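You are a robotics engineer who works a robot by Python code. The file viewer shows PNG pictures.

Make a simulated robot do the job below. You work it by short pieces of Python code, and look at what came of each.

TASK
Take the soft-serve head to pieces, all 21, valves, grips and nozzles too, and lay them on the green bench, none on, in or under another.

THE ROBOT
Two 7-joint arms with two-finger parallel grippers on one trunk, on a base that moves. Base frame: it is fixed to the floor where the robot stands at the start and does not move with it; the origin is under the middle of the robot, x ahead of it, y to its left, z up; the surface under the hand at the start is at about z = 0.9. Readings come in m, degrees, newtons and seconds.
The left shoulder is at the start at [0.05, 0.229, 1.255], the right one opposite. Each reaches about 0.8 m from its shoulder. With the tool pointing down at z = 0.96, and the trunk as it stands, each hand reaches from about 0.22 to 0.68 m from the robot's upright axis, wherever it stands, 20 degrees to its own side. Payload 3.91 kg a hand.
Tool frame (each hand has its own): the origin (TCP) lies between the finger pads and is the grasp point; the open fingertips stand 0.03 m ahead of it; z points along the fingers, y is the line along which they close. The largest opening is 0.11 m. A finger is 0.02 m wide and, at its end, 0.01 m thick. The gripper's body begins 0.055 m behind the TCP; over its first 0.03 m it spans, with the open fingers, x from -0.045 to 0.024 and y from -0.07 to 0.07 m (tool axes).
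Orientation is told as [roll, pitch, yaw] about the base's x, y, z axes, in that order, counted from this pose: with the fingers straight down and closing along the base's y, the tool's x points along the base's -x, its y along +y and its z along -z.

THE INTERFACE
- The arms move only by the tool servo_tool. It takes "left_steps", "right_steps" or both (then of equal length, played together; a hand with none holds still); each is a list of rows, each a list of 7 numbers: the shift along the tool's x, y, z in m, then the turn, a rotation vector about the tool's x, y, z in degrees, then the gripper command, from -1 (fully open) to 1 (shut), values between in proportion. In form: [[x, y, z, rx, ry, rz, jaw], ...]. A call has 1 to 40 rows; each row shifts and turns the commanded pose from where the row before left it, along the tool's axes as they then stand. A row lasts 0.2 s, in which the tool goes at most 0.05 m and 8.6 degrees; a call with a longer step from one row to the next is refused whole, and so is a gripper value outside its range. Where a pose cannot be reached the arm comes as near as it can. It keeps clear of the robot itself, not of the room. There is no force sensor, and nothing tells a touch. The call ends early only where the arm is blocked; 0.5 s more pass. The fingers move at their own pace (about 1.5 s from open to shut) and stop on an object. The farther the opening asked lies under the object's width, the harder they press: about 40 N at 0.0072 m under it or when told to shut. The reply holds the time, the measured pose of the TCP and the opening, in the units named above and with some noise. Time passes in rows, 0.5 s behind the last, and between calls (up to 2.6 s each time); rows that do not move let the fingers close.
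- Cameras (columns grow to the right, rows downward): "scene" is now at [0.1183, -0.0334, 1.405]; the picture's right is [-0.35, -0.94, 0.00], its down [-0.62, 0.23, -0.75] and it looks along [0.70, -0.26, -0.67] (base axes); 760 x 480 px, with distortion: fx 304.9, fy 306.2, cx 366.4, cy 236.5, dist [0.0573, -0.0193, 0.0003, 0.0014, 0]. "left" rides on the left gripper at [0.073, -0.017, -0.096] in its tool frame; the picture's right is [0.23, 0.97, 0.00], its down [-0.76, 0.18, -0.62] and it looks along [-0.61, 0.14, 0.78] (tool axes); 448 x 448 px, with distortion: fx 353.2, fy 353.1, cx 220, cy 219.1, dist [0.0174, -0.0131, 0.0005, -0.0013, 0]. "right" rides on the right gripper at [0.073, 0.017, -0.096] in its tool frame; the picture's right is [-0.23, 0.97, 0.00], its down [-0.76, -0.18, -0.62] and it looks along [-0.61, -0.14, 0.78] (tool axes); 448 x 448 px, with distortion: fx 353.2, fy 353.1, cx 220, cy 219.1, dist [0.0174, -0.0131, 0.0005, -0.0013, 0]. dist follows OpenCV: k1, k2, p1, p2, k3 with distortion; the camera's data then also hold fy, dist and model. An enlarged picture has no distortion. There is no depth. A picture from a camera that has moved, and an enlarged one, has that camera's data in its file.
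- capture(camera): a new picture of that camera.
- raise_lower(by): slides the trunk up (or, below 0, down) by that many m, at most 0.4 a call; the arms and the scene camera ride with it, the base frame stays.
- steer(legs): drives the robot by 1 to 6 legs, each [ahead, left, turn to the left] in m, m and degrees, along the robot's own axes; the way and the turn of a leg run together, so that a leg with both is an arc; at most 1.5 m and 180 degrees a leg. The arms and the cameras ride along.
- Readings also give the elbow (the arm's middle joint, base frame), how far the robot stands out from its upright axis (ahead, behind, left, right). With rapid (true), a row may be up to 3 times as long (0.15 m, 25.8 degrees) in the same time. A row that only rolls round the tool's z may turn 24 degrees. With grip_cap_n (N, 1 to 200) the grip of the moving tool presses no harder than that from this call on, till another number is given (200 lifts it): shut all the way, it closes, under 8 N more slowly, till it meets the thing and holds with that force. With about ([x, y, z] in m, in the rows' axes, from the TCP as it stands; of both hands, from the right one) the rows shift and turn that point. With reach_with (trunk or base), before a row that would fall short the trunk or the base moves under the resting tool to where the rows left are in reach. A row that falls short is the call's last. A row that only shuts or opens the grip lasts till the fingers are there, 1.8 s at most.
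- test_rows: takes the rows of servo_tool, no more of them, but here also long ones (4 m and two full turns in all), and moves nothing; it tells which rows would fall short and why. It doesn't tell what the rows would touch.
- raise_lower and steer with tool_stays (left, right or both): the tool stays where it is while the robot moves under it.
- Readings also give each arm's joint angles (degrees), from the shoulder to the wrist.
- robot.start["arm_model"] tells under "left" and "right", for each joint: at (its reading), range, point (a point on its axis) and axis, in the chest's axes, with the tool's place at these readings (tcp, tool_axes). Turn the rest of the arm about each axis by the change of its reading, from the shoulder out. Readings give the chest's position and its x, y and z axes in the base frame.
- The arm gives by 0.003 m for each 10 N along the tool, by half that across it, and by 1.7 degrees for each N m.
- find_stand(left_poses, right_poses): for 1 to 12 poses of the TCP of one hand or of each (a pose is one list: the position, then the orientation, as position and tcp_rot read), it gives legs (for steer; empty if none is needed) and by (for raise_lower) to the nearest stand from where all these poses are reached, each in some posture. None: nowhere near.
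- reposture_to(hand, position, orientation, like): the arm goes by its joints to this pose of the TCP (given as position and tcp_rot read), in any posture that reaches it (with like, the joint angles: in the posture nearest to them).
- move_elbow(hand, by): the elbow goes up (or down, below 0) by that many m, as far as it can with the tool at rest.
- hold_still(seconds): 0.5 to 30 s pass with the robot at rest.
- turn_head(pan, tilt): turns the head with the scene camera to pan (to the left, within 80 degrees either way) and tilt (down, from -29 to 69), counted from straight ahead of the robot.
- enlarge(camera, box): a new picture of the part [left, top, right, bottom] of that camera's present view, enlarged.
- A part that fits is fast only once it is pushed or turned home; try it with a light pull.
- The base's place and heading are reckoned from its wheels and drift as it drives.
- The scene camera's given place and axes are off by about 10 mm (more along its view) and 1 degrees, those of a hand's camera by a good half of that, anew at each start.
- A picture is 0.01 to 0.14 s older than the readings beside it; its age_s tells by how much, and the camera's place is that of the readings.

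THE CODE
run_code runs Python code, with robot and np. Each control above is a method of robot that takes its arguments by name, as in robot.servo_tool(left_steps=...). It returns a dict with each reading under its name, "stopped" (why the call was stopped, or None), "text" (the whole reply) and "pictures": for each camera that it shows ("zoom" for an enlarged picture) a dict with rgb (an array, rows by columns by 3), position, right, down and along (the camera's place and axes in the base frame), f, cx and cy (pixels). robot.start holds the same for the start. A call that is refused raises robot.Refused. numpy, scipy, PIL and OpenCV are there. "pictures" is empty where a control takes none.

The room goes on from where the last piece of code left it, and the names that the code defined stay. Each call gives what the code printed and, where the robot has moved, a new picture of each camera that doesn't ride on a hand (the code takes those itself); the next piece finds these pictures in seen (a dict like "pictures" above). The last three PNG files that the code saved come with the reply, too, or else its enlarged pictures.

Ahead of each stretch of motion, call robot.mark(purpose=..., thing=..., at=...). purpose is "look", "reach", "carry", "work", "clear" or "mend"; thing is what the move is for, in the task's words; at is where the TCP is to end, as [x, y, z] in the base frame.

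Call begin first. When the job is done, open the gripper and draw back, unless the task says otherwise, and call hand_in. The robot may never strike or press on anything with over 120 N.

Request:
begin()

```text
The code runs in /workdir/runs/start0.
t: 0.0
left_position: [0.2861, -0.0401, 1.3672]
left_tcp_rot: [0.0, 0.0, 0.1]
left_width: 0.1097
left_joint angles: [123.6, 4.5, -67.9, 87.9, -54.5, 111.9, -82.7]
left_elbow: [0.3006, 0.2336, 1.4306]
right_position: [0.308, -0.3869, 0.9998]
right_tcp_rot: [-0.1, 0.0, 0.0]
right_width: 0.11
right_joint angles: [-16.6, 71.5, 12.9, 126.9, 73.1, -97.0, 31.1]
right_elbow: [0.0404, -0.5251, 1.1582]
trunk travel left (down, up): [-0.475, 0.028]
robot x, y, heading: [-0.0038, -0.0008, 0.2]
stands out: [0.37, 0.295, 0.296, 0.595]
chest position: [0.0003, 0.0005, 1.2555]
chest axes: [[1.0, 0.0, 0.0], [0.0, 1.0, 0.0], [0.0, 0.0, 1.0]]
head pan, tilt: [-20.6, 41.8]
at 0 s; pictures: scene
```

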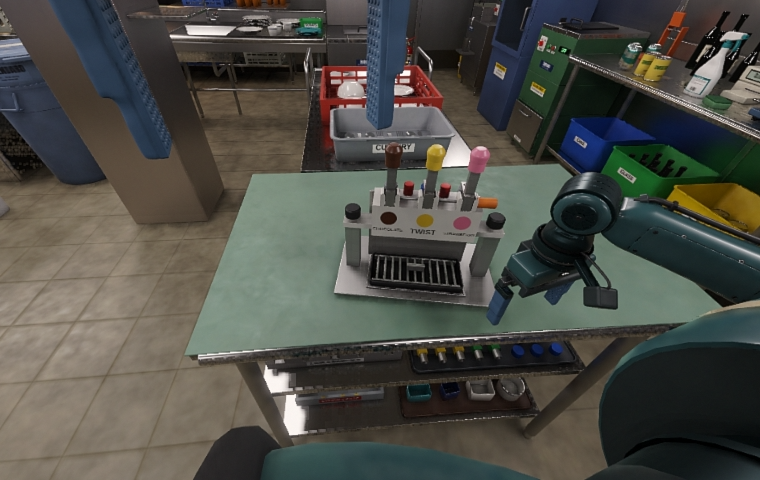

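```python
import pprint
print(robot.start.keys())
pprint.pprint({k:v for k,v in robot.start.items() if k not in('pictures',)})
p=robot.start['pictures']['scene']
print({k:v for k,v in p.items() if k!='rgb'})
r=robot.enlarge(camera='scene',box=[320,130,530,320])
print({k:v for k,v in r['pictures']['zoom'].items() if k!='rgb'}, r['pictures']['zoom']['rgb'].shape)
from PIL import Image
Image.fromarray(r['pictures']['zoom']['rgb']).save('z0.png')
for c in ('left','right'):
    r=robot.capture(camera=c)
    Image.fromarray(r['pictures'][c]['rgb']).save(c+'.png')
```

```text
dict_keys(['stopped', 'text', 't', 'left_position', 'left_tcp_rot', 'left_width', 'left_joint angles', 'left_elbow', 'right_position', 'right_tcp_rot', 'right_width', 'right_joint angles', 'right_elbow', 'trunk travel left (down, up)', 'robot x, y, heading', 'stands out', 'chest position', 'chest axes', 'head pan, tilt', 'pictures', 'arm_model'])
{'arm_model': {'left': {'at': [123.6,
                               4.47,
                               -67.9,
                               87.94,
                               -54.48,
                               111.89,
                               -82.66],
                        'axis': [[0.0, -1.0, 0.0],
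                                 [-0.5534, 0.0, 0.8329],
                                 [-0.8304, -0.0779, -0.5517],
                                 [0.5372, -0.3751, -0.7555],
                                 [0.1181, 0.9203, -0.3729],
                                 [0.9918, -0.1275, -0.0005],
                                 [0.0005, 0.0, 1.0]],
                        'point': [[0.05, 0.1646, 0.0],
                                  [0.05, 0.229, 0.0],
                                  [0.1272, 0.2362, 0.0513],
                                  [0.3045, 0.2347, 0.1781],
                                  [0.3098, 0.1485, 0.2247],
                                  [0.2857, -0.0392, 0.3007],
                                  [0.2857, -0.0392, 0.2457]],
                        'range': [[-66.0, 170.0],
                                  [-23.0, 147.0],
                                  [-147.0, 147.0],
                                  [2.0, 144.0],
                                  [-164.0, 164.0],
                                  [-115.0, 115.0],
                                  [-172.0, 172.0]],
                        'slides': [False,
                                   False,
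                                   False,
                                   False,
                                   False,
                                   False,
                                   False],
                        'tcp': [0.2856, -0.0392, 0.1107],
                        'tool_axes': [[-1.0, -0.0002, 0.0005],
                                      [-0.0002, 1.0, 0.0],
                                      [-0.0005, 0.0, -1.0]]},
               'right': {'at': [-16.57,
                                71.47,
                                12.87,
                                126.89,
                                73.07,
                                -97.04,
                                31.05],
                         'axis': [[0.0, -1.0, 0.0],
                                  [-0.9585, 0.0, 0.2852],
                                  [-0.0906, -0.9482, -0.3045],
                                  [0.0501, -0.3097, 0.9495],
                                  [0.8499, 0.5125, 0.1223],
                                  [0.5164, -0.8564, 0.0001],
                                  [-0.0001, -0.0002, -1.0]],
                         'point': [[0.05, -0.1646, 0.0],
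                                   [0.05, -0.229, 0.0],
                                   [0.0416, -0.3172, -0.0283],
                                   [0.0418, -0.5244, -0.0959],
                                   [0.1339, -0.4912, -0.09],
                                   [0.3073, -0.3866, -0.065],
                                   [0.3073, -0.3866, -0.12]],
                         'range': [[-66.0, 170.0],
                                   [-23.0, 147.0],
                                   [-147.0, 147.0],
                                   [2.0, 144.0],
                                   [-164.0, 164.0],
                                   [-115.0, 115.0],
                                   [-172.0, 172.0]],
                         'slides': [False,
                                    False,
                                    False,
                                    False,
                                    False,
                                    False,
                                    False],
                         'tcp': [0.3072, -0.3866, -0.255],
                         'tool_axes': [[-1.0, -0.0007, 0.0001],
                                       [-0.0007, 1.0, -0.0002],
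                                       [-0.0001, -0.0002, -1.0]]}},
 'chest axes': [[1.0, 0.0, 0.0], [0.0, 1.0, 0.0], [0.0, 0.0, 1.0]],
 'chest position': [0.0003, 0.0005, 1.2555],
 'head pan, tilt': [-20.6, 41.8],
 'left_elbow': [0.3006, 0.2336, 1.4306],
 'left_joint angles': [123.6, 4.5, -67.9, 87.9, -54.5, 111.9, -82.7],
 'left_position': [0.2861, -0.0401, 1.3672],
 'left_tcp_rot': [0.0, 0.0, 0.1],
 'left_width': 0.1097,
 'right_elbow': [0.0404, -0.5251, 1.1582],
 'right_joint angles': [-16.6, 71.5, 12.9, 126.9, 73.1, -97.0, 31.1],
 'right_position': [0.308, -0.3869, 0.9998],
 'right_tcp_rot': [-0.1, 0.0, 0.0],
 'right_width': 0.11,
 'robot x, y, heading': [-0.0038, -0.0008, 0.2],
 'stands out': [0.37, 0.295, 0.296, 0.595],
 'stopped': None,
 't': 0.0,
 'text': 't: 0.0\n'
         'left_position: [0.2861, -0.0401, 1.3672]\n'
         'left_tcp_rot: [0.0, 0.0, 0.1]\n'
         'left_width: 0.1097\n'
         'left_joint angles: [123.6, 4.5, -67.9, 87.9, -54.5, 111.9, -82.7]\n'
         'left_elbow: [0.3006, 0.2336, 1.4306]\n'
         'right_position: [0.308, -0.3869, 0.9998]\n'
         'right_tcp_rot: [-0.1, 0.0, 0.0]\n'
         'right_width: 0.11\n'
         'right_joint angles: [-16.6, 71.5, 12.9, 126.9, 73.1, -97.0, 31.1]\n'
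         'right_elbow: [0.0404, -0.5251, 1.1582]\n'
         'trunk travel left (down, up): [-0.475, 0.028]\n'
         'robot x, y, heading: [-0.0038, -0.0008, 0.2]\n'
         'stands out: [0.37, 0.295, 0.296, 0.595]\n'
         'chest position: [0.0003, 0.0005, 1.2555]\n'
         'chest axes: [[1.0, 0.0, 0.0], [0.0, 1.0, 0.0], [0.0, 0.0, 1.0]]\n'
         'head pan, tilt: [-20.6, 41.8]',
 'trunk travel left (down, up)': [-0.475, 0.028]}
{'position': array([ 0.1183, -0.0334,  1.405 ]), 'right': array([-0.3513, -0.9363,  0.    ]), 'down': array([-0.6238,  0.234 , -0.7458]), 'along': array([ 0.6982, -0.262 , -0.6662]), 'f': 304.9, 'cx': 366.4, 'cy': 236.5, 'fy': 306.2, 'dist': array([ 0.0573, -0.0193,  0.0003,  0.0014,  0.    ]), 'model': 'radial', 'age_s': 0.07}
{'position': array([ 0.1183, -0.0334,  1.405 ]), 'right': array([-0.3513, -0.9363,  0.    ]), 'down': array([-0.6238,  0.234 , -0.7458]), 'along': array([ 0.6982, -0.262 , -0.6662]), 'f': 776.8, 'cx': 234.0, 'cy': 268.2, 'age_s': 0.07} (479, 760, 3)
at 0 s; pictures: z0.png, left.png, right.png
```

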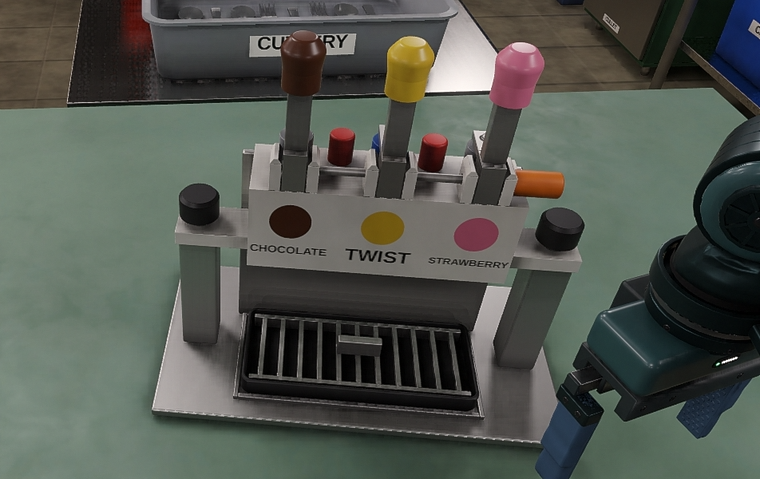

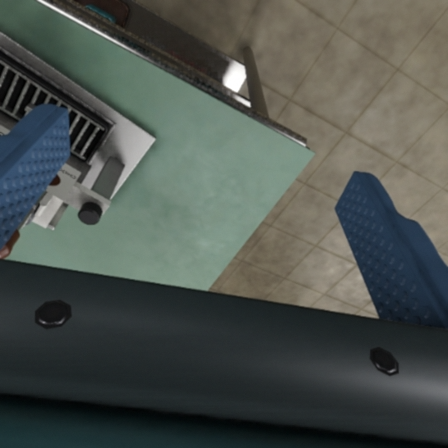

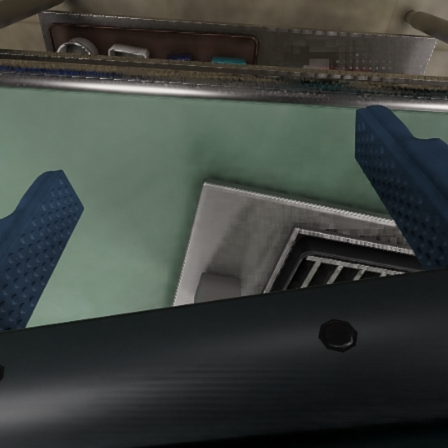

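```python
def zoom(cam,box,name):
    r=robot.enlarge(camera=cam,box=box)
    p=r['pictures']['zoom']
    Image.fromarray(p['rgb']).save(name)
    return p
Z1=zoom('scene',[360,135,500,225],'z1.png')
Z2=zoom('scene',[335,185,465,267],'z2.png')
Z3=zoom('scene',[345,230,485,318],'z3.png')
```

```text
at 0 s; pictures: z1.png, z2.png, z3.png
```

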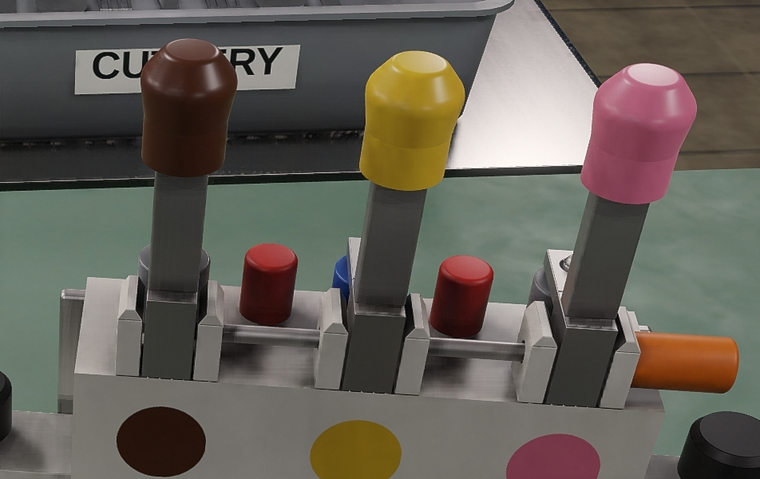

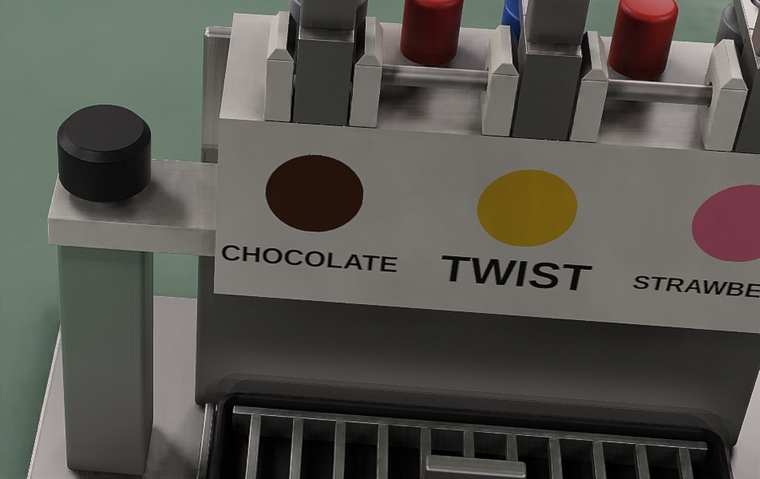

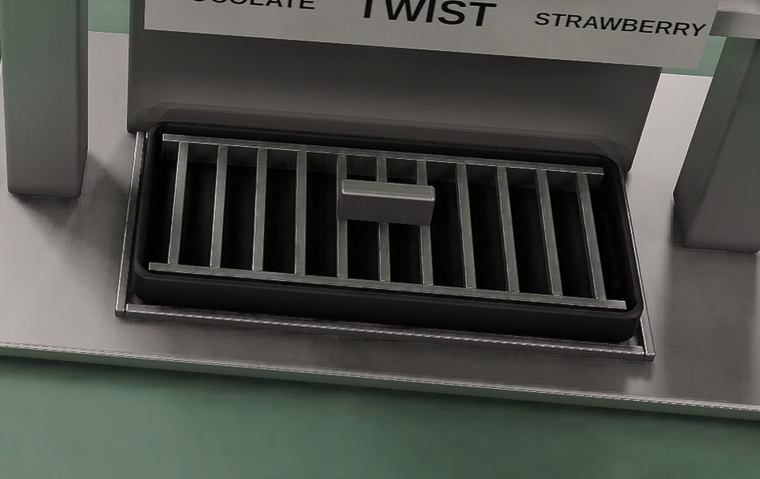

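```python
import cv2, json
from scipy.spatial.transform import Rotation as Rot
np.set_printoptions(precision=4,suppress=True,linewidth=150)
def camR(p): return np.array([p['right'],p['down'],p['along']],float).T
def camK(p): return np.array([[p['f'],0,p['cx']],[0,p.get('fy',p['f']),p['cy']],[0,0,1.]])
def camD(p): return np.array(p.get('dist',np.zeros(5)),float)
def ray(p,u,v):
    n=cv2.undistortPoints(np.array([[[u,v]]],float),camK(p),camD(p))[0,0]
    d=camR(p)@np.array([n[0],n[1],1.]); return np.array(p['position'],float),d/np.linalg.norm(d)
def onz(p,u,v,z):
    o,d=ray(p,u,v); return o+d*(z-o[2])/d[2]
def onplane(p,u,v,pt,n):
    o,d=ray(p,u,v); return o+d*((np.array(pt)-o)@n)/(d@n)
def proj(p,X):
    X=np.atleast_2d(np.array(X,float)); c=(X-np.array(p['position']))@camR(p)
    uv,_=cv2.projectPoints(c.reshape(-1,1,3),np.zeros(3),np.zeros(3),camK(p),camD(p)); return uv.reshape(-1,2)
def tri(*obs):
    A=np.zeros((3,3));b=np.zeros(3);rs=[]
    for p,u,v in obs:
        o,d=ray(p,u,v);M=np.eye(3)-np.outer(d,d);A+=M;b+=M@o;rs.append((o,M))
    X=np.linalg.solve(A,b); return X,[round(float(np.linalg.norm(M@(X-o))),4) for o,M in rs]
S0=robot.start['pictures']['scene']
L0=robot.capture(camera='left')['pictures']['left']; R0=robot.capture(camera='right')['pictures']['right']
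Z0=zoom('scene',[320,130,530,320],'z0.png')
print('bench corners')
for uv in [(186,354),(251,174),(557,164),(735,318)]: print(uv,onz(S0,*uv,0.9))
print('L bench corner',onz(L0,314,153,0.9))
print('plate corners scene',[onz(Z0,*uv,0.906) for uv in [(153,410),(545,441)]])
print('plate L',onz(L0,156,139,0.906),'plate R',onz(R0,205,181,0.906))
print(tri((Z0,153,410),(L0,156,139)))
print('nut',tri((Z0,199,193),(L0,89,214)))
for c,box in (('left',[0,20,224,264]),('right',[150,150,420,330])):
    zoom(c,box,c+'z.png')
```

```text
bench corners
(186, 354) [0.4746 0.1634 0.9   ]
(251, 174) [1.0557 0.008  0.9   ]
(557, 164) [ 0.7612 -0.9424  0.9   ]
(735, 318) [ 0.1975 -0.7907  0.9   ]
L bench corner [0.4644 0.1739 0.9   ]
plate corners scene [array([ 0.5045, -0.1091,  0.906 ]), array([ 0.3694, -0.3841,  0.906 ])]
plate L [ 0.4977 -0.1006  0.906 ] plate R [ 0.3504 -0.4059  0.906 ]
(array([ 0.4797, -0.101 ,  0.9393]), [0.0032, 0.0032])
nut (array([ 0.5326, -0.1616,  1.0875]), [0.0014, 0.0014])
at 0 s; pictures: z0.png, leftz.png, rightz.png
```

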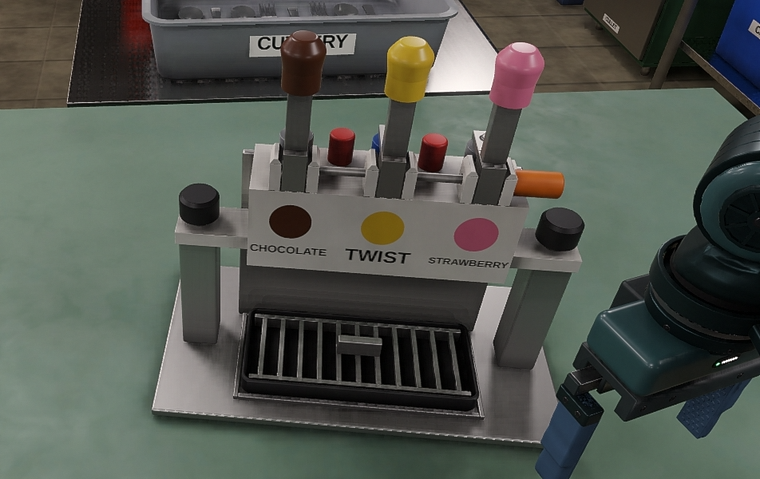

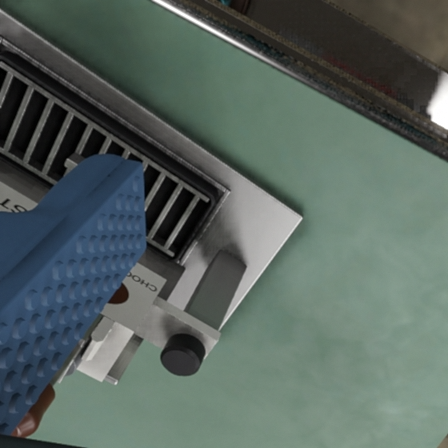

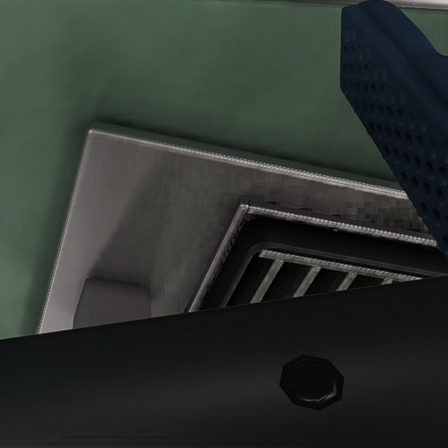

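```python
AM=robot.start['arm_model']
def rotm(a,deg): return Rot.from_rotvec(np.array(a,float)/np.linalg.norm(a)*np.radians(deg)).as_matrix()
def fk_chest(h,q,full=False):
    m=AM[h];R=np.eye(3);t=np.zeros(3);pts=[];axs=[]
    for i in range(7):
        p=np.array(m['point'][i]);a=np.array(m['axis'][i]);a=a/np.linalg.norm(a)
        pts.append(R@p+t);axs.append(R@a)
        Ri=rotm(a,q[i]-m['at'][i]); t=t+R@(p-Ri@p); R=R@Ri
    P=R@np.array(m['tcp'])+t; T=R@np.array(m['tool_axes']).T
    return (P,T,np.array(pts),np.array(axs)) if full else (P,T)
R_DOWN=np.diag([-1.,1,-1])
def rpy2R(r): return Rot.from_euler('xyz',r,degrees=True).as_matrix()@R_DOWN
def R2rpy(R): return Rot.from_matrix(R@R_DOWN.T).as_euler('xyz',degrees=True)
for h in ('left','right'):
    P,T,pts,axs=fk_chest(h,[0]*7,True); print(h,P,'\n',T,'\n',pts,'\n',axs)
th=np.radians(-25.9); U=np.array([np.cos(th),np.sin(th),0]);V=np.array([-np.sin(th),np.cos(th),0]);W=np.array([0,0,1.])
def uv(X): return np.array([X@U,X@V,X[2]])
print('post L bottom front',uv(onz(Z0,183,341,0.908)),uv(onz(Z0,216,343,0.908)))
print('post R bottom front',uv(onz(Z0,497,365,0.908)),uv(onz(Z0,532,368,0.908)))
print('plate',uv(onz(Z0,153,410,0.908)),uv(onz(Z0,182,268,0.908)))
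u0=uv(onz(Z0,183,341,0.908))[0]
for n,px in dict(earL=(176,232),earR=(581,260),headTL=(249,190),headTR=(528,206),headBL=(247,266),headBR=(509,281),gripL=(303,37),gripM=(409,43),gripR=(522,48),nutL=(199,193),nutR=(562,220),pin=(563,185)).items():
    print(n,[uv(onplane(Z0,*px,U*uu,U)) for uu in (0.55,0.58)])
```

```text
left [ 0.05    0.229  -0.8001] 
 [[-1.  0. -0.]
 [ 0.  1.  0.]
 [ 0.  0. -1.]] 
 [[ 0.05    0.1646  0.    ]
 [ 0.05    0.229   0.    ]
 [ 0.05    0.229  -0.093 ]
 [ 0.0699  0.2289 -0.31  ]
 [ 0.05    0.229  -0.4061]
 [ 0.05    0.229  -0.6101]
 [ 0.05    0.229  -0.6651]] 
 [[ 0. -1.  0.]
 [ 1.  0.  0.]
 [ 0.  0.  1.]
 [ 0. -1. -0.]
 [ 0.  0.  1.]
 [ 0. -1. -0.]
 [ 0. -0.  1.]]
right [ 0.0499 -0.229  -0.8001] 
 [[-1.      0.     -0.    ]
 [ 0.      1.     -0.0001]
 [ 0.     -0.0001 -1.    ]] 
 [[ 0.05   -0.1646  0.    ]
 [ 0.05   -0.229   0.    ]
 [ 0.05   -0.229  -0.093 ]
 [ 0.07   -0.2291 -0.31  ]
 [ 0.05   -0.229  -0.4061]
 [ 0.05   -0.229  -0.6101]
 [ 0.05   -0.229  -0.6651]] 
 [[ 0.     -1.      0.    ]
 [-1.      0.      0.    ]
 [-0.     -0.0001 -1.    ]
 [-0.     -1.      0.0001]
 [-0.0001 -0.0001 -1.    ]
 [-0.0001 -1.      0.0001]
 [-0.     -0.0001 -1.    ]]
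post L bottom front [0.5762 0.1086 0.908 ] [0.5766 0.0798 0.908 ]
post R bottom front [ 0.5736 -0.1588  0.908 ] [ 0.573  -0.1875  0.908 ]
plate [0.4999 0.1219 0.908 ] [0.6706 0.1231 0.908 ]
earL [array([0.55  , 0.1036, 1.0516]), array([0.58  , 0.1094, 1.0269])]
earR [array([ 0.55  , -0.1817,  1.048 ]), array([ 0.58  , -0.1959,  1.023 ])]
headTL [array([0.55  , 0.0514, 1.0923]), array([0.58  , 0.0535, 1.0705])]
headTR [array([ 0.55  , -0.1346,  1.0918]), array([ 0.58  , -0.1455,  1.0699])]
headBL [array([0.55  , 0.052 , 1.0231]), array([0.58  , 0.0541, 0.9964])]
headBR [array([ 0.55  , -0.1379,  1.0243]), array([ 0.58  , -0.149 ,  0.9976])]
gripL [array([0.55  , 0.0213, 1.204 ]), array([0.58  , 0.0213, 1.19  ])]
gripM [array([ 0.55  , -0.0399,  1.203 ]), array([ 0.58  , -0.0442,  1.1889])]
gripR [array([ 0.55  , -0.1039,  1.2028]), array([ 0.58  , -0.1126,  1.1887])]
nutL [array([0.55  , 0.0859, 1.0875]), array([0.58  , 0.0903, 1.0653])]
nutR [array([ 0.55  , -0.1594,  1.0818]), array([ 0.58  , -0.1721,  1.0592])]
pin [array([ 0.55  , -0.1523,  1.1101]), array([ 0.58  , -0.1644,  1.0895])]
at 0 s; pictures: none, as the robot has not moved
```

```python
robot.mark(purpose='reach',thing='soft-serve head',at=[0.266,-0.222,1.367])
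r=robot.steer(legs=[[0.04,-0.053,-26.0]])
print(r['text'])
r=robot.turn_head(pan=0,tilt=42)
print(r['text'])
ST=r
S1=robot.capture(camera='scene')['pictures']['scene']
L1=robot.capture(camera='left')['pictures']['left'];R1=robot.capture(camera='right')['pictures']['right']
Image.fromarray(L1['rgb']).save('left.png');Image.fromarray(R1['rgb']).save('right.png')
```

```text
t: 2.1
left_position: [0.2645, -0.2224, 1.3645]
left_tcp_rot: [0.0, 0.0, -26.4]
left_width: 0.1097
left_joint angles: [123.6, 4.5, -67.9, 87.9, -54.5, 111.9, -82.7]
left_elbow: [0.4032, 0.0181, 1.4348]
right_position: [0.129, -0.5414, 0.9997]
right_tcp_rot: [-0.1, -0.1, -26.3]
right_width: 0.11
right_joint angles: [-16.6, 71.5, 12.9, 126.9, 73.1, -97.0, 31.1]
right_elbow: [-0.1666, -0.5456, 1.1612]
trunk travel left (down, up): [-0.475, 0.028]
robot x, y, heading: [0.0252, -0.0566, -26.6]
stands out: [0.37, 0.295, 0.295, 0.595]
chest position: [0.0253, -0.0598, 1.2547]
chest axes: [[0.8951, -0.4458, -0.0001], [0.4458, 0.8951, 0.0003], [-0.0001, -0.0003, 1.0]]
head pan, tilt: [-20.6, 41.8]
t: 3.3
left_position: [0.2647, -0.2222, 1.3645]
left_tcp_rot: [0.0, 0.0, -26.4]
left_width: 0.1097
left_joint angles: [123.6, 4.5, -67.9, 87.9, -54.5, 111.9, -82.7]
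left_elbow: [0.4032, 0.0181, 1.4348]
right_position: [0.1289, -0.5413, 0.9999]
right_tcp_rot: [0.0, 0.0, -26.4]
right_width: 0.11
right_joint angles: [-16.6, 71.5, 12.9, 126.9, 73.1, -97.0, 31.1]
right_elbow: [-0.171, -0.5485, 1.1588]
trunk travel left (down, up): [-0.475, 0.028]
robot x, y, heading: [0.0252, -0.0567, -26.6]
stands out: [0.37, 0.295, 0.296, 0.595]
chest position: [0.0254, -0.0596, 1.2547]
chest axes: [[0.895, -0.4461, 0.0], [0.4461, 0.895, 0.0], [0.0, 0.0, 1.0]]
head pan, tilt: [-0.1, 41.9]
at 3 s; pictures: scene, left.png, right.png
```

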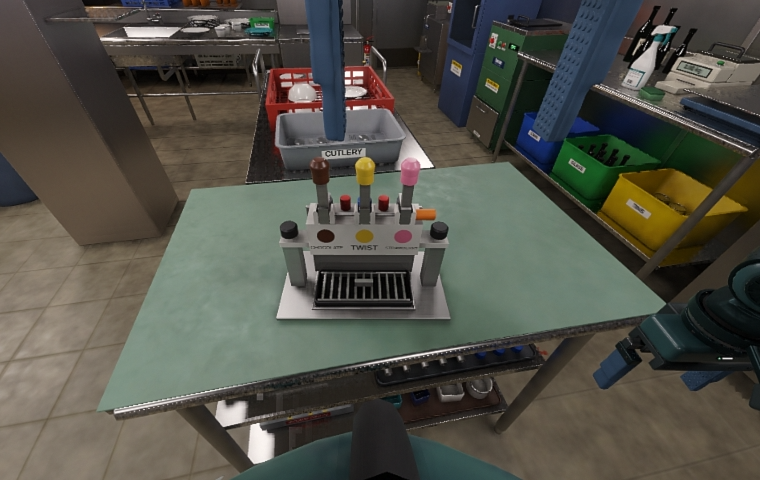

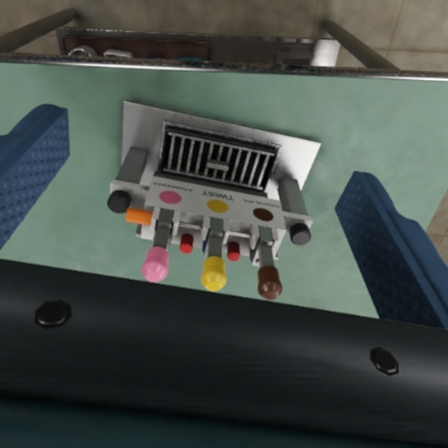

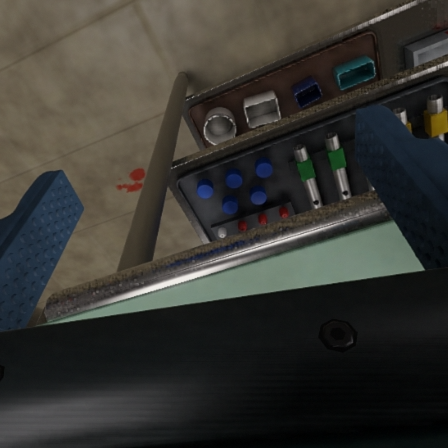

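```python
def zoomr(cam,box,name,rot=False,scale=1):
    p=robot.enlarge(camera=cam,box=box)['pictures']['zoom']
    im=Image.fromarray(p['rgb'])
    if scale!=1: im=im.resize((int(im.width*scale),int(im.height*scale)),Image.LANCZOS)
    if rot: im=im.rotate(180)
    im.save(name); return p
ZS1=zoomr('scene',[270,150,460,325],'a.png')
ZL1=zoomr('left',[100,90,330,310],'b.png',scale=2)
ZL1b=zoomr('left',[160,200,290,305],'c.png',rot=True,scale=2)
for p in (ZS1,ZL1,ZL1b): print({k:v for k,v in p.items() if k!='rgb'})
```

```text
{'position': array([ 0.1373, -0.1142,  1.4047]), 'right': array([-0.4474, -0.8943,  0.    ]), 'down': array([-0.5974,  0.2989, -0.7442]), 'along': array([ 0.6655, -0.3329, -0.668 ]), 'f': 841.6, 'cx': 384.1, 'cy': 236.8, 'age_s': 0.078}
{'position': array([ 0.1914, -0.2045,  1.4612]), 'right': array([0.23  , 0.9732, 0.0015]), 'down': array([ 0.7611, -0.1809,  0.6228]), 'along': array([ 0.6064, -0.1422, -0.7824]), 'f': 689.4, 'cx': 233.3, 'cy': 261.1, 'age_s': 0.062}
{'position': array([ 0.1914, -0.2045,  1.4612]), 'right': array([0.23  , 0.9732, 0.0015]), 'down': array([ 0.7611, -0.1809,  0.6228]), 'along': array([ 0.6064, -0.1422, -0.7824]), 'f': 1218.4, 'cx': 206.5, 'cy': 108.9, 'age_s': 0.062}
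at 3 s; pictures: a.png, b.png, c.png
```

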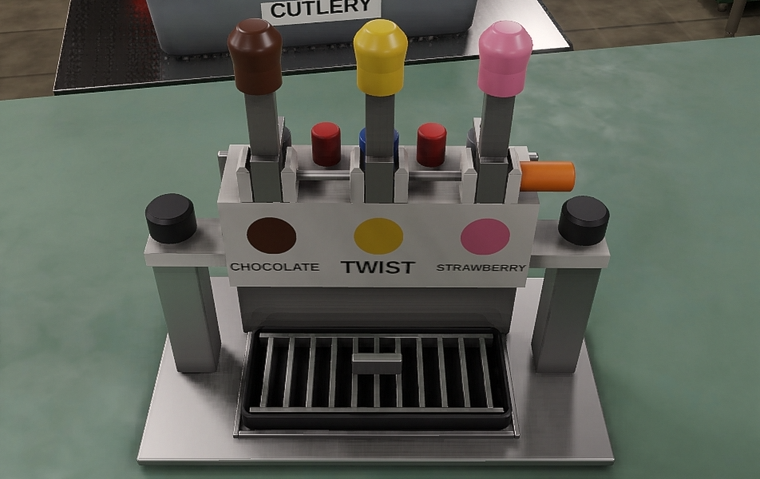

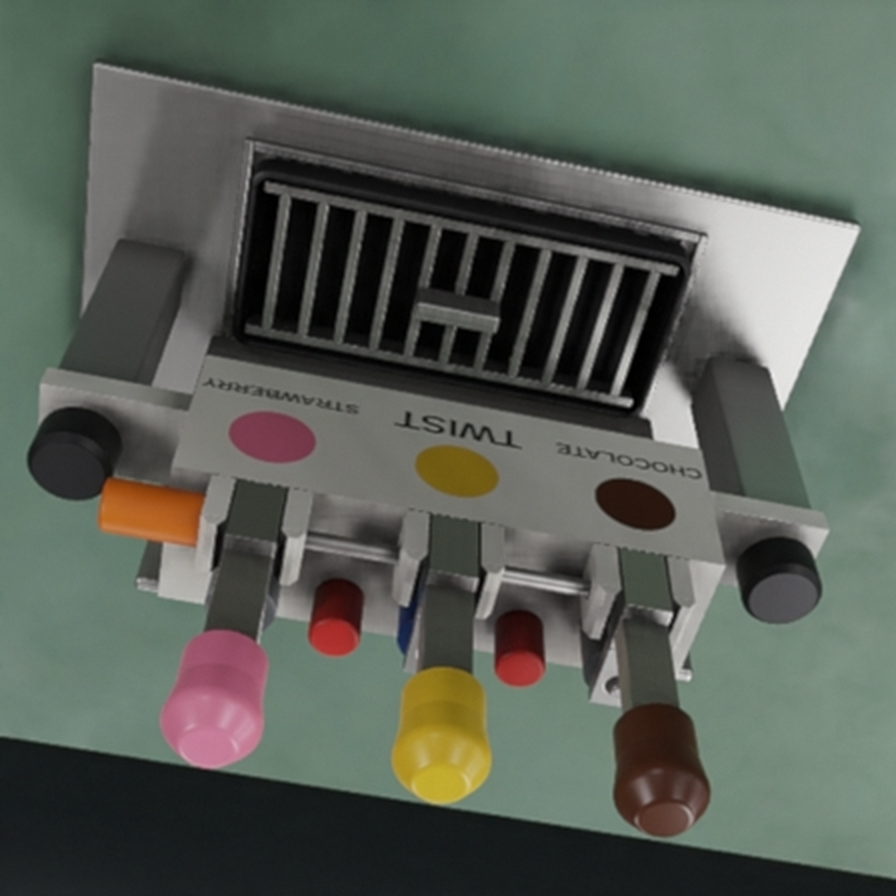

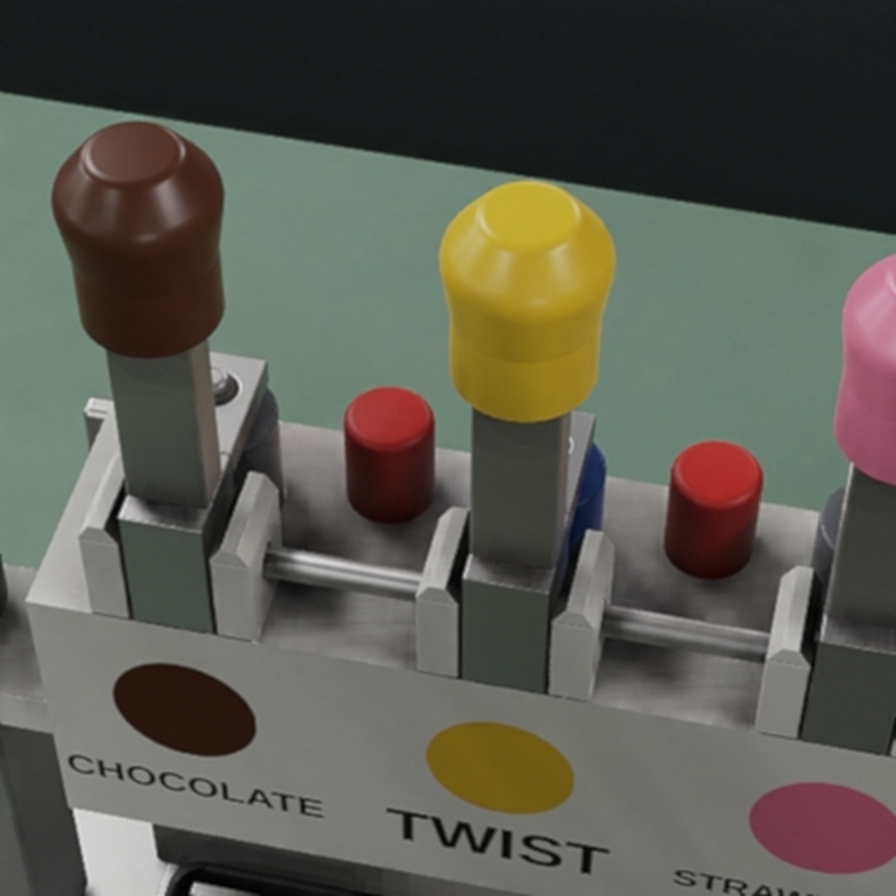

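```python
from PIL import ImageDraw
def tool_of(r,h): return np.array(r[h+'_position'],float),rpy2R(r[h+'_tcp_rot'])
def overlay(p,pts,name=None,scale=2,lines=(),col=(255,0,0),img=None):
    im=img or Image.fromarray(p['rgb']).resize((int(p['rgb'].shape[1]*scale),int(p['rgb'].shape[0]*scale)),Image.LANCZOS)
    d=ImageDraw.Draw(im)
    if len(pts):
        for u,v in (proj(p,pts)+0.5)*scale-0.5: d.ellipse([u-2,v-2,u+2,v+2],outline=col)
    for l in lines:
        d.line([tuple(x) for x in (proj(p,l)+0.5)*scale-0.5],fill=col,width=1)
    if name: im.save(name)
    return im
FZ={}
ims=[]
for h,boxes in (('left',([0,80,130,210],[300,150,430,280])),('right',([0,150,130,280],[318,85,448,215]))):
    row=[]
    for b in boxes:
        r=robot.enlarge(camera=h,box=b);p=r['pictures']['zoom'];FZ[(h,b[0])]=p
        P,T=tool_of(ST,h)
        ls=[[P+T@np.array([x,s*0.055,z]) for x,z in ((-0.01,-0.03),(-0.01,0.03),(0.01,0.03),(0.01,-0.03))] for s in (-1,1)]
        p2=dict(p);p2['rgb']=np.clip(p['rgb']*1.6,0,255).astype(np.uint8)
        row.append(overlay(p2,[],scale=1.5,lines=ls))
    im=Image.new('RGB',(row[0].width*2,row[0].height));im.paste(row[0],(0,0));im.paste(row[1],(row[0].width,0));im.save(h+'f.png')
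print(r.keys())
```

```text
dict_keys(['stopped', 'text', '3.45 times; it has an f, cx and cy of its own', 'pictures'])
at 3 s; pictures: leftf.png, rightf.png
```

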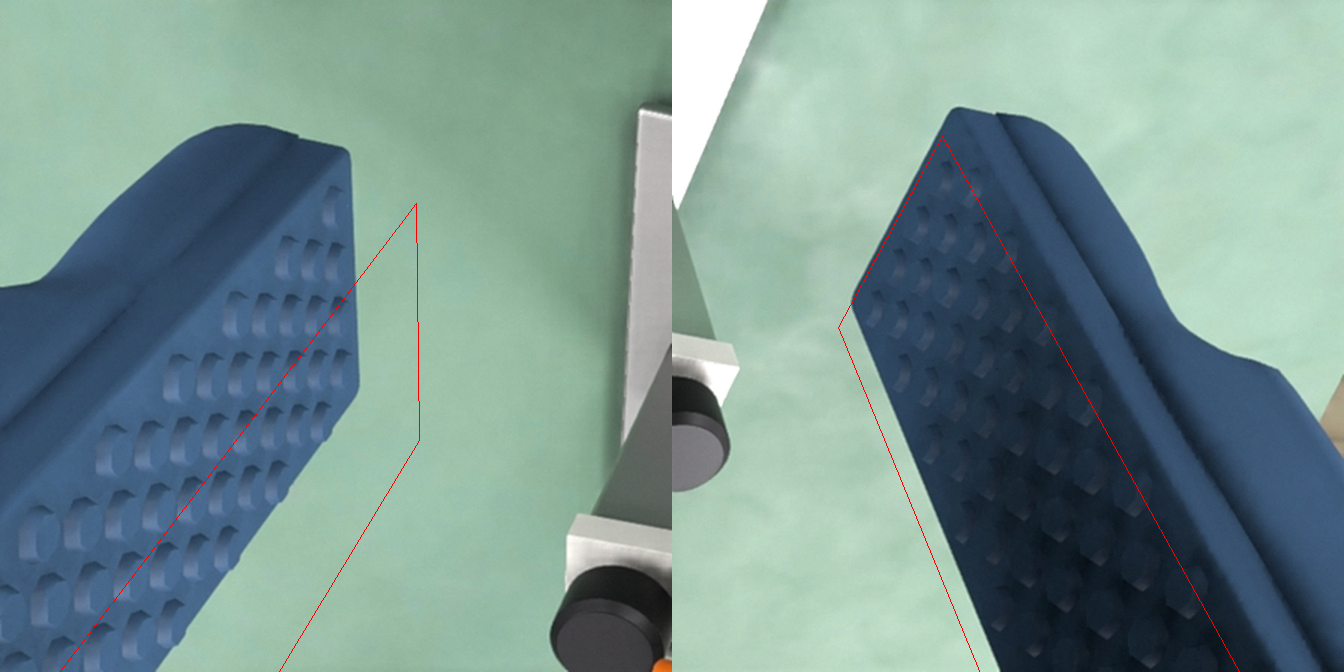

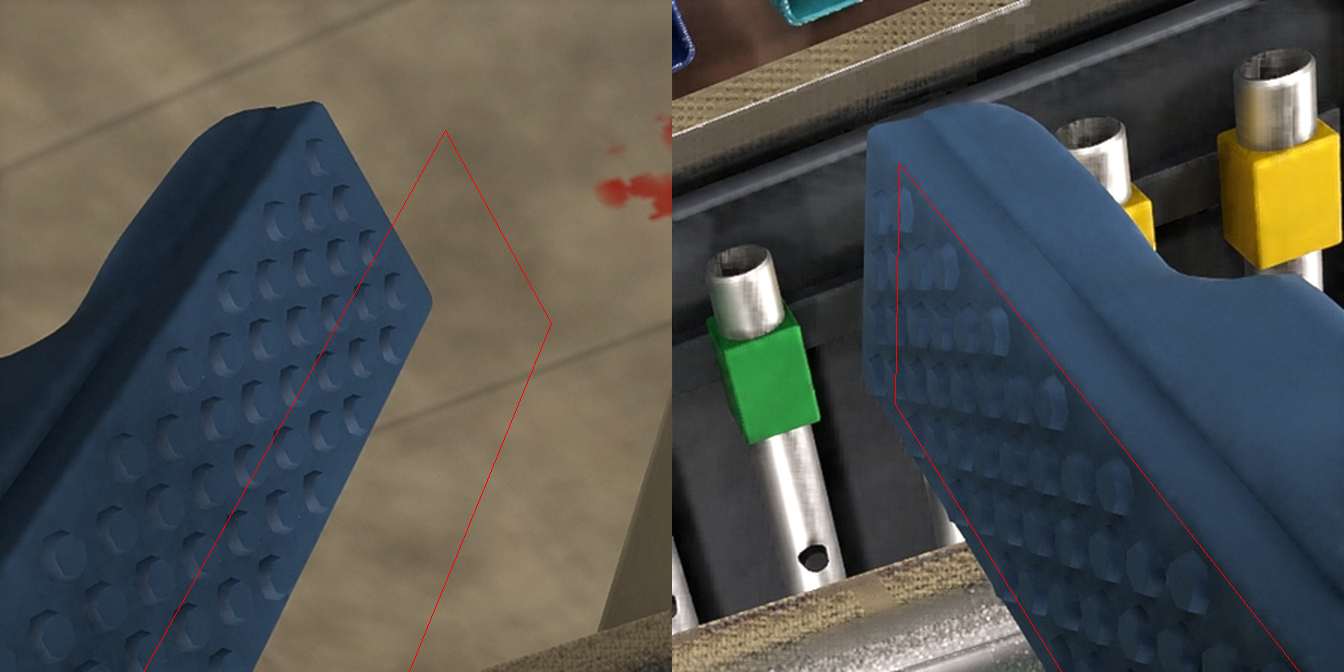

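```python
from scipy.optimize import least_squares
O=np.array([0.0253,-0.0597,0]); TH=-26.0; RF=rotm([0,0,1],TH)
def toF(X): return (np.array(X,float)-O)@RF
def toB(X): return np.array(X,float)@RF.T+O
def poseF(r,h):
    P,T=tool_of(r,h); return toF(P),RF.T@T
CAL={c:np.zeros(6) for c in ('scene','left','right')}
def camF(p,c,cal=None):
    d=CAL[c] if cal is None else cal
    R=RF.T@camR(p); u_,_,vt=np.linalg.svd(R);R=u_@vt; t=toF(p['position'])+R@d[:3]; R=R@Rot.from_rotvec(d[3:]).as_matrix()
    q=dict(p);q.update(position=t,right=R[:,0],down=R[:,1],along=R[:,2]);return q
OBS=[]  # (picture, camera, point name, u, v, epoch)
def add(p,c,pts,scale=1,ep=1,sig=1.5):
    for n,(u,v) in pts.items(): OBS.append(dict(p=p,c=c,n=n,uv=((u+.5)/scale-.5,(v+.5)/scale-.5),ep=ep,sig=sig))
add(ZS1,'scene',dict(plateF_L=(137,461),plateF_R=(613,460),headT_L=(218,203),headT_R=(539,203),headB_L=(230,287),headB_R=(525,287),earT_L=(145,252),earT_R=(611,255),
  disc_L=(271.5,235.5),disc_M=(378.5,236),disc_R=(485,236.5),grip_L=(252,27),grip_M=(380,27),grip_R=(508,28),plug_L=(325,130),plug_R=(432,130),nut_L=(168,206),nut_R=(586,209),rim_L=(234,434),rim_R=(519,434)))
add(ZL1,'left',dict(plateF_R=(95,63),plateF_L=(860,224),headT_R=(172,469),headT_L=(724,563),earT_R=(40,384),earT_L=(829,531),disc_R=(272,437),disc_M=(457,471),disc_L=(635,503),
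  grip_R=(205,745),grip_M=(441,781),grip_L=(665,817),plug_R=(334,634),plug_L=(520,665),nut_R=(68,464),nut_L=(782,592),rim_R=(247,140),rim_L=(707,236)),scale=2)
add(Z0,'scene',dict(plateF_L=(153,410),headT_L=(249,190),headT_R=(528,206),headB_L=(247,266),headB_R=(509,281),earT_L=(176,232),earT_R=(581,260),disc_L=(290,221),disc_M=(382,228),disc_R=(476,234),
  grip_L=(303,37),grip_M=(409,43),grip_R=(522,48),plug_L=(342,133),plug_R=(435,139),nut_L=(199,194),nut_R=(562,220),rim_L=(234,397),rim_R=(483,415)),ep=0)
add(L0,'left',dict(plateF_L=(156,139),nut_L=(89,214)),ep=0,sig=1)
add(R0,'right',dict(plateF_R=(205,181),rim_R=(296,229)),ep=0,sig=1)
FOBS=[]
def addf(p,h,r,pts,scale=1):
    P,T=poseF(r,h)
    for (sx,sy),(u,v) in pts.items(): FOBS.append(dict(p=p,c=h,P=P,T=T,w=r[h+'_width'],sx=sx,sy=sy,uv=((u+.5)/scale-.5,(v+.5)/scale-.5)))
addf(FZ[('left',0)],'left',ST,{(1,-1):(350,149),(-1,-1):(359,390)},1.5)
addf(FZ[('left',300)],'left',ST,{(1,1):(956-672,105),(-1,1):(850-672,300)},1.5)
addf(FZ[('right',0)],'right',ST,{(1,-1):(320,99),(-1,-1):(434,300)},1.5)
addf(FZ[('right',318)],'right',ST,{(1,1):(868-672,125),(-1,1):(863-672,378)},1.5)
GEO={}
def pj(q,X):
    c=(X-q['position'])@camR(q); x,y=c[0]/c[2],c[1]/c[2]
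    if 'dist' in q:
        k1,k2,p1,p2,k3=q['dist'];r2=x*x+y*y;g=1+k1*r2+k2*r2*r2
        x,y=x*g+2*p1*x*y+p2*(r2+2*x*x),y*g+p1*(r2+2*y*y)+2*p2*x*y
    return np.array([q['f']*x+q['cx'],q.get('fy',q['f'])*y+q['cy']])
def BA(verbose=True,zplate=(0.906,0.004)):
    global STAND,FG
    names=sorted({o['n'].rsplit('_',1)[0] for o in OBS}); cams=['scene','left','right']
    pics={id(o['p']):(o['p'],o['c']) for o in OBS+FOBS}
    x0=np.concatenate([np.concatenate([CAL[c] for c in cams]),[0,0],[0,0,0],[0.01,0.002,0.03]]+[GEO.get(n,[0.52,0.08,1.05]) for n in names])
    def pt(x,n):
        b,s=n.rsplit('_',1);g=x[26+3*names.index(b):][:3];v={'L':1,'M':0,'R':-1,'X':1}[s]*g[1]
        if s=='X': return g
        c,sn=np.cos(x[19]),np.sin(x[19]);return np.array([0.52+c*(g[0]-0.52)-sn*v,x[18]+sn*(g[0]-0.52)+c*v,g[2]])
    def f(x,det=False):
        qs={k:camF(p,c,x[6*cams.index(c):][:6]) for k,(p,c) in pics.items()};res=[]
        for o in OBS:
            X=pt(x,o['n'])
            if o['ep']==0: X=X+np.array([x[20]-x[22]*X[1],x[21]+x[22]*X[0],0])
            res+=list((pj(qs[id(o['p'])],X)-o['uv'])/o['sig'])
        for o in FOBS:
            X=o['P']+o['T']@np.array([o['sx']*x[23],o['sy']*(o['w']/2+x[24]),x[25]])
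            res+=list((pj(qs[id(o['p'])],X)-o['uv'])/3)
        if det: return np.array(res).reshape(-1,2)
        for i,c in enumerate(cams):
            s=1 if c=='scene' else 0.55
            res+=list(x[6*i:6*i+3]/(0.007*s))+list(x[6*i+3:6*i+6]/(np.radians(0.7)*s))
        res+=[x[20]/0.003,x[21]/0.003,x[22]/0.005,(x[23]-0.01)/0.001,(x[24]-0.001)/0.002,(x[25]-0.03)/0.003]
        res+=[(x[26+3*names.index('plateF')+2]-zplate[0])/zplate[1]]
        res+=list((x[26:]-x0[26:])/1.0)
        return np.array(res)
    s=least_squares(f,x0,loss='soft_l1',f_scale=2,x_scale=0.01);x=s.x
    for i,c in enumerate(cams): CAL[c]=x[6*i:6*i+6].copy()
    for i,n in enumerate(names): GEO[n]=x[26+3*i:29+3*i].copy()
    STAND=x[18:20].copy();FG=x[23:26].copy()
    sd=np.sqrt(np.diag(np.linalg.pinv(s.jac.T@s.jac)))
    if verbose:
        for c in cams: print(c,CAL[c][:3]*1000,np.degrees(CAL[c][3:]))
        print('stand y,yaw',x[18],np.degrees(x[19]),'sd',sd[18],'drift',x[20:23],'finger',FG)
        for i,n in enumerate(names): print(n,GEO[n],'sd',sd[26+3*i:29+3*i])
        d=f(x,True);print('rms',np.sqrt((d**2).mean()))
        for o,e in zip(OBS+FOBS,d):
            if np.abs(e).max()>2: print('big',o['c'],o.get('n','finger'),o.get('ep'),e)
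BA()
```

```text
scene [ -4.0902   3.1667 -12.0939] [ 0.0329  0.3216 -0.5862]
left [3.7415 3.5102 2.9945] [ 0.4451 -0.6732 -0.2505]
right [6.0375 1.0918 4.456 ] [-0.0351  0.173  -0.6044]
stand y,yaw 0.0011275218159704893 0.08965819061768303 sd 0.0013145940941079683 drift [ 0.0007 -0.0003  0.0018] finger [0.0099 0.0022 0.0308]
disc [0.4949 0.0649 1.0694] sd [0.0031 0.0007 0.0036]
earT [0.513  0.151  1.0379] sd [0.0036 0.0014 0.004 ]
grip [0.5067 0.0655 1.2022] sd [0.0034 0.0007 0.0031]
headB [0.4823 0.0924 1.0377] sd [0.0056 0.0014 0.0059]
headT [0.4962 0.0946 1.0943] sd [0.0034 0.0009 0.0037]
nut [0.5273 0.1337 1.0635] sd [0.0036 0.0012 0.0038]
plateF [0.4419 0.1637 0.909 ] sd [0.0024 0.0009 0.0031]
plug [0.5364 0.0324 1.1182] sd [0.0037 0.0005 0.0036]
rim [0.4584 0.0992 0.9168] sd [0.0022 0.0005 0.0029]
rms 0.5170939747310523
big left nut_L 0 [-0.2868  2.3422]
at 3 s; pictures: none, as the robot has not moved
```

```python
q=camF(S1,'scene')
BENCH=np.array([onz(q,*p,0.9) for p in [(98,408),(192,189),(507,162),(668,303)]]);print(BENCH)
def TR(t,yaw=0,roll=0): return rotm([0,0,1],yaw)@rotm([0,1,0],-t)@R_DOWN@rotm([0,0,1],roll)
def chestF(r): return toF(r['chest position']),RF.T@np.array(r['chest axes']).T
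print(chestF(ST),poseF(ST,'left'),poseF(ST,'right'))
def fk(h,q,full=False,dz=0):
    c,C=chestF(ST);c=c+[0,0,dz];P,T,pts,axs=fk_chest(h,q,True)
    return (c+C@P,C@T,c+pts@C.T,axs@C.T) if full else (c+C@P,C@T)
LIM=np.array(AM['left']['range']);LIMS={h:np.array(AM[h]['range']) for h in AM};print(LIMS['right'].T)
def ik(h,P,T,q0,wq=0.0,dz=0,wl=0.003):
    lo,hi=LIMS[h].T;mid=(lo+hi)/2;half=(hi-lo)/2;q0=np.clip(q0,lo+.5,hi-.5)
    def f(q):
        p,t=fk(h,q,dz=dz)
        return np.concatenate([(p-P)*10,Rot.from_matrix(t@T.T).as_rotvec()*2,wl*((q-mid)/half)**3*3,wq*np.radians(q-q0)])
    s=least_squares(f,q0,bounds=(lo,hi));p,t=fk(h,s.x,dz=dz)
    return s.x,np.linalg.norm(p-P),np.degrees(Rot.from_matrix(t@T.T).magnitude())
QN=np.array([30,30,-10,80,10,-60,0.]);QF=np.array(ST['left_joint angles'])
for nm,P,T in [('pregrip',[0.45,0.065,1.25],TR(45)),('grip',[0.5,0.065,1.195],TR(45)),('place far',[0.72,0.30,0.945],TR(45)),('place far2',[0.70,0.40,0.945],TR(45)),('top',[0.54,0.065,1.2],TR(0)),('side',[0.507,0.08,1.16],TR(60,-90)),('side',[0.507,0.08,1.16],TR(60,-90,180)),('noz',[0.52,0.065,1.0],TR(85,0,180)),('back',[0.42,0.3,0.93],TR(-30))]:
    for q0 in (QN,QF):
        qq,e,a=ik('left',np.array(P),T,q0,0.001);print(nm,np.round(qq),round(e,4),round(a,1),'elbow',fk('left',qq,True)[2][3])
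```

```text
[[ 0.298   0.3996  0.9   ]
 [ 0.8887  0.5064  0.9   ]
 [ 1.0642 -0.4875  0.9   ]
 [ 0.4894 -0.6015  0.9   ]]
(array([0.    , 0.0001, 1.2547]), array([[ 1.    ,  0.0086,  0.    ],
       [-0.0086,  1.    ,  0.    ],
       [ 0.    ,  0.    ,  1.    ]])) (array([ 0.2864, -0.0411,  1.3645]), array([[-1.   ,  0.007,  0.   ],
       [ 0.007,  1.   ,  0.   ],
       [ 0.   ,  0.   , -1.   ]])) (array([ 0.3042, -0.3874,  0.9999]), array([[-1.   ,  0.007,  0.   ],
       [ 0.007,  1.   ,  0.   ],
       [ 0.   ,  0.   , -1.   ]]))
[[ -66.  -23. -147.    2. -164. -115. -172.]
 [ 170.  147.  147.  144.  164.  115.  172.]]
pregrip [121.  30. -95. 121.  73. -86.  92.] 0.0 0.0 elbow [0.2924 0.3645 1.3972]
pregrip [ 125.   30.  -99.  121. -105.   83.  -87.] 0.0 0.0 elbow [0.2835 0.3626 1.4129]
grip [108.  30. -95. 115.  61. -84.  89.] 0.0 0.0 elbow [0.3194 0.3619 1.34  ]
grip [ 115.   29. -103.  115. -116.   78.  -88.] 0.0 0.0 elbow [0.3097 0.3575 1.3711]
place far [ 52.  25. -39.  52.  33. -47.  16.] 0.0 0.0 elbow [0.2887 0.3459 1.0912]
place far [  78.   33. -104.   52. -117.   28. -137.] 0.0 0.0 elbow [0.3178 0.377  1.1921]
place far2 [ 48.  31. -26.  50.  41. -47.  -2.] 0.0 0.0 elbow [0.2659 0.3783 1.0861]
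place far2 [  75.   42.  -99.   50. -101.   24. -160.] 0.0 0.0 elbow [0.2866 0.4216 1.1893]
top [109.  15. -97.  66. 108. -96.  52.] 0.0 0.0 elbow [0.3407 0.2871 1.3536]
top [ 112.   15. -102.   66.  -68.   93. -129.] 0.0 0.0 elbow [0.3366 0.2851 1.3659]
side [ 58.  36. -42.  91. 107. -75. -47.] 0.0 0.0 elbow [0.2807 0.3993 1.1316]
side [ 126.   32. -146.   91. -160.  -47. -105.] 0.0 0.0 elbow [0.2811 0.3823 1.3978]
side [ 63.  40. -50.  91. 113. -70. 131.] 0.0 0.0 elbow [0.2801 0.4142 1.1542]
side [ 76.  45. -70.  91. -53.  60. -55.] 0.0 0.0 elbow [0.2794 0.4346 1.2051]
noz [  26.   22.  -62.  105.  -48.  -65. -100.] 0.0 0.0 elbow [0.1897 0.3297 0.9951]
noz [ 110.  -15. -147.  115. -143.   97. -172.] 0.0692 30.0 elbow [0.3349 0.1332 1.3405]
back [  77.   47. -100.   79.  101.  -95.   32.] 0.0 0.0 elbow [0.2721 0.4414 1.2014]
back [  79.   47. -103.   79.  -77.   93. -148.] 0.0 0.0 elbow [0.2744 0.4405 1.2076]
at 3 s; pictures: none, as the robot has not moved
```

```python
qq,e,a=ik('left',np.array([0.43,0.065,1.27]),TR(45),np.array([90,30,-70,115,60,-85,70.]),0.02);print(qq,e,a)
for s in np.linspace(0,1,11):
    P,T,pts,_=fk('left',QF+(qq-QF)*s,True);print(round(s,1),P,'z',T[:,2],'cam',P+T@[0.073,-0.017,-0.096],'wrist',pts[5],'elb',pts[3])
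from scipy.spatial.transform import Slerp
CMD={h:poseF(ST,h) for h in ('left','right')};JAW={'left':-1.,'right':-1.}
def jw(w): return float(np.clip(1-2*w/0.11,-1,1))
def rows_for(h,wps,start=None,jaw=None):
    """wps: (P,T,opening or None,step m per row[,deg per row]); straight pieces"""
    P,T=start or CMD[h];j=JAW[h] if jaw is None else jaw;rows=[]
    for w in wps:
        P2=P if w[0] is None else np.array(w[0],float);T2=T if w[1] is None else w[1]
        j2=j if len(w)<3 or w[2] is None else jw(w[2]);st=w[3] if len(w)>3 else 0.04;sa=w[4] if len(w)>4 else 8.0
        rv=Rot.from_matrix(T.T@T2).as_rotvec();n=int(max(1,np.ceil(np.linalg.norm(P2-P)/st-1e-6),np.ceil(np.degrees(np.linalg.norm(rv))/sa-1e-6)))
        dR=Rot.from_rotvec(rv/n).as_matrix();d=(P2-P)/n
        for i in range(n):
            rows.append([*(T.T@d),*np.degrees(rv/n),j2]);T=T@dR
        P,T,j=P2,T2,j2
    return [[float(v) for v in r] for r in rows],(P,T),j
def test(h,wps):
    rows,_,_=rows_for(h,wps);r=robot.test_rows(**{h+'_steps':rows});print(len(rows),r['text']);return r
test('left',[([0.43,0.065,1.27],TR(45)),([0.5,0.065,1.195],None),([0.5,0.065,1.26],None),([0.6,0.3,1.2],None),([0.72,0.3,0.945],None)])
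```

```text
[ 104.2169   27.9425  -72.6313  122.2855   67.5828 -105.7001   87.458 ] 1.1677002078113377e-05 0.004176922280020969
0.0 [ 0.2856 -0.0414  1.3656] z [-0.0004 -0.0005 -1.    ] cam [ 0.2125 -0.0578  1.4616] wrist [ 0.2857 -0.0413  1.5556] elb [0.3066 0.2324 1.4328]
0.1 [ 0.2392 -0.0902  1.3693] z [-0.2722 -0.3138 -0.9097] cam [ 0.2028 -0.0896  1.4855] wrist [ 0.2909 -0.0306  1.5421] elb [0.3122 0.245  1.4237]
0.2 [ 0.2014 -0.1284  1.4036] z [-0.4945 -0.571  -0.6553] cam [ 0.2146 -0.1088  1.5231] wrist [ 0.2954 -0.0199  1.5281] elb [0.3171 0.2575 1.4142]
0.3 [ 0.19   -0.1539  1.456 ] z [-0.5734 -0.7613 -0.3027] cam [ 0.2532 -0.1135  1.552 ] wrist [ 0.2989 -0.0092  1.5135] elb [0.3212 0.27   1.4043]
0.4 [ 0.2134 -0.1666  1.5069] z [-0.4639 -0.8848  0.0443] cam [ 0.308  -0.1054  1.5532] wrist [0.3015 0.0015 1.4985] elb [0.3244 0.2825 1.3941]
0.5 [ 0.2678 -0.1669  1.536 ] z [-0.1864 -0.9423  0.2782] cam [ 0.3589 -0.0875  1.521 ] wrist [0.3032 0.0121 1.4832] elb [0.3268 0.2949 1.3836]
0.6 [ 0.3382 -0.1536  1.5293] z [ 0.1806 -0.9282  0.3252] cam [ 0.388  -0.063   1.4649] wrist [0.3038 0.0228 1.4676] elb [0.3284 0.3071 1.373 ]
0.7 [ 0.4039 -0.1245  1.4846] z [ 0.5289 -0.8309  0.1727] cam [ 0.3891 -0.0354  1.4029] wrist [0.3034 0.0334 1.4518] elb [0.3291 0.3193 1.3623]
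0.8 [ 0.4461 -0.0775  1.4124] z [ 0.7589 -0.6394 -0.1237] cam [ 0.3685 -0.0074  1.35  ] wrist [0.302 0.044 1.436] elb [0.3289 0.3313 1.3515]
0.9 [ 0.4543 -0.0129  1.3332] z [ 0.8155 -0.3547 -0.4574] cam [0.3389 0.0198 1.312 ] wrist [0.2994 0.0545 1.4201] elb [0.3278 0.3431 1.3407]
1.0 [0.43  0.065 1.27 ] z [ 0.7071 -0.0001 -0.7071] cam [0.3105 0.048  1.2863] wrist [0.2957 0.065  1.4044] elb [0.3258 0.3548 1.3299]
26 every row is in reach
at 3 s; pictures: scene
```

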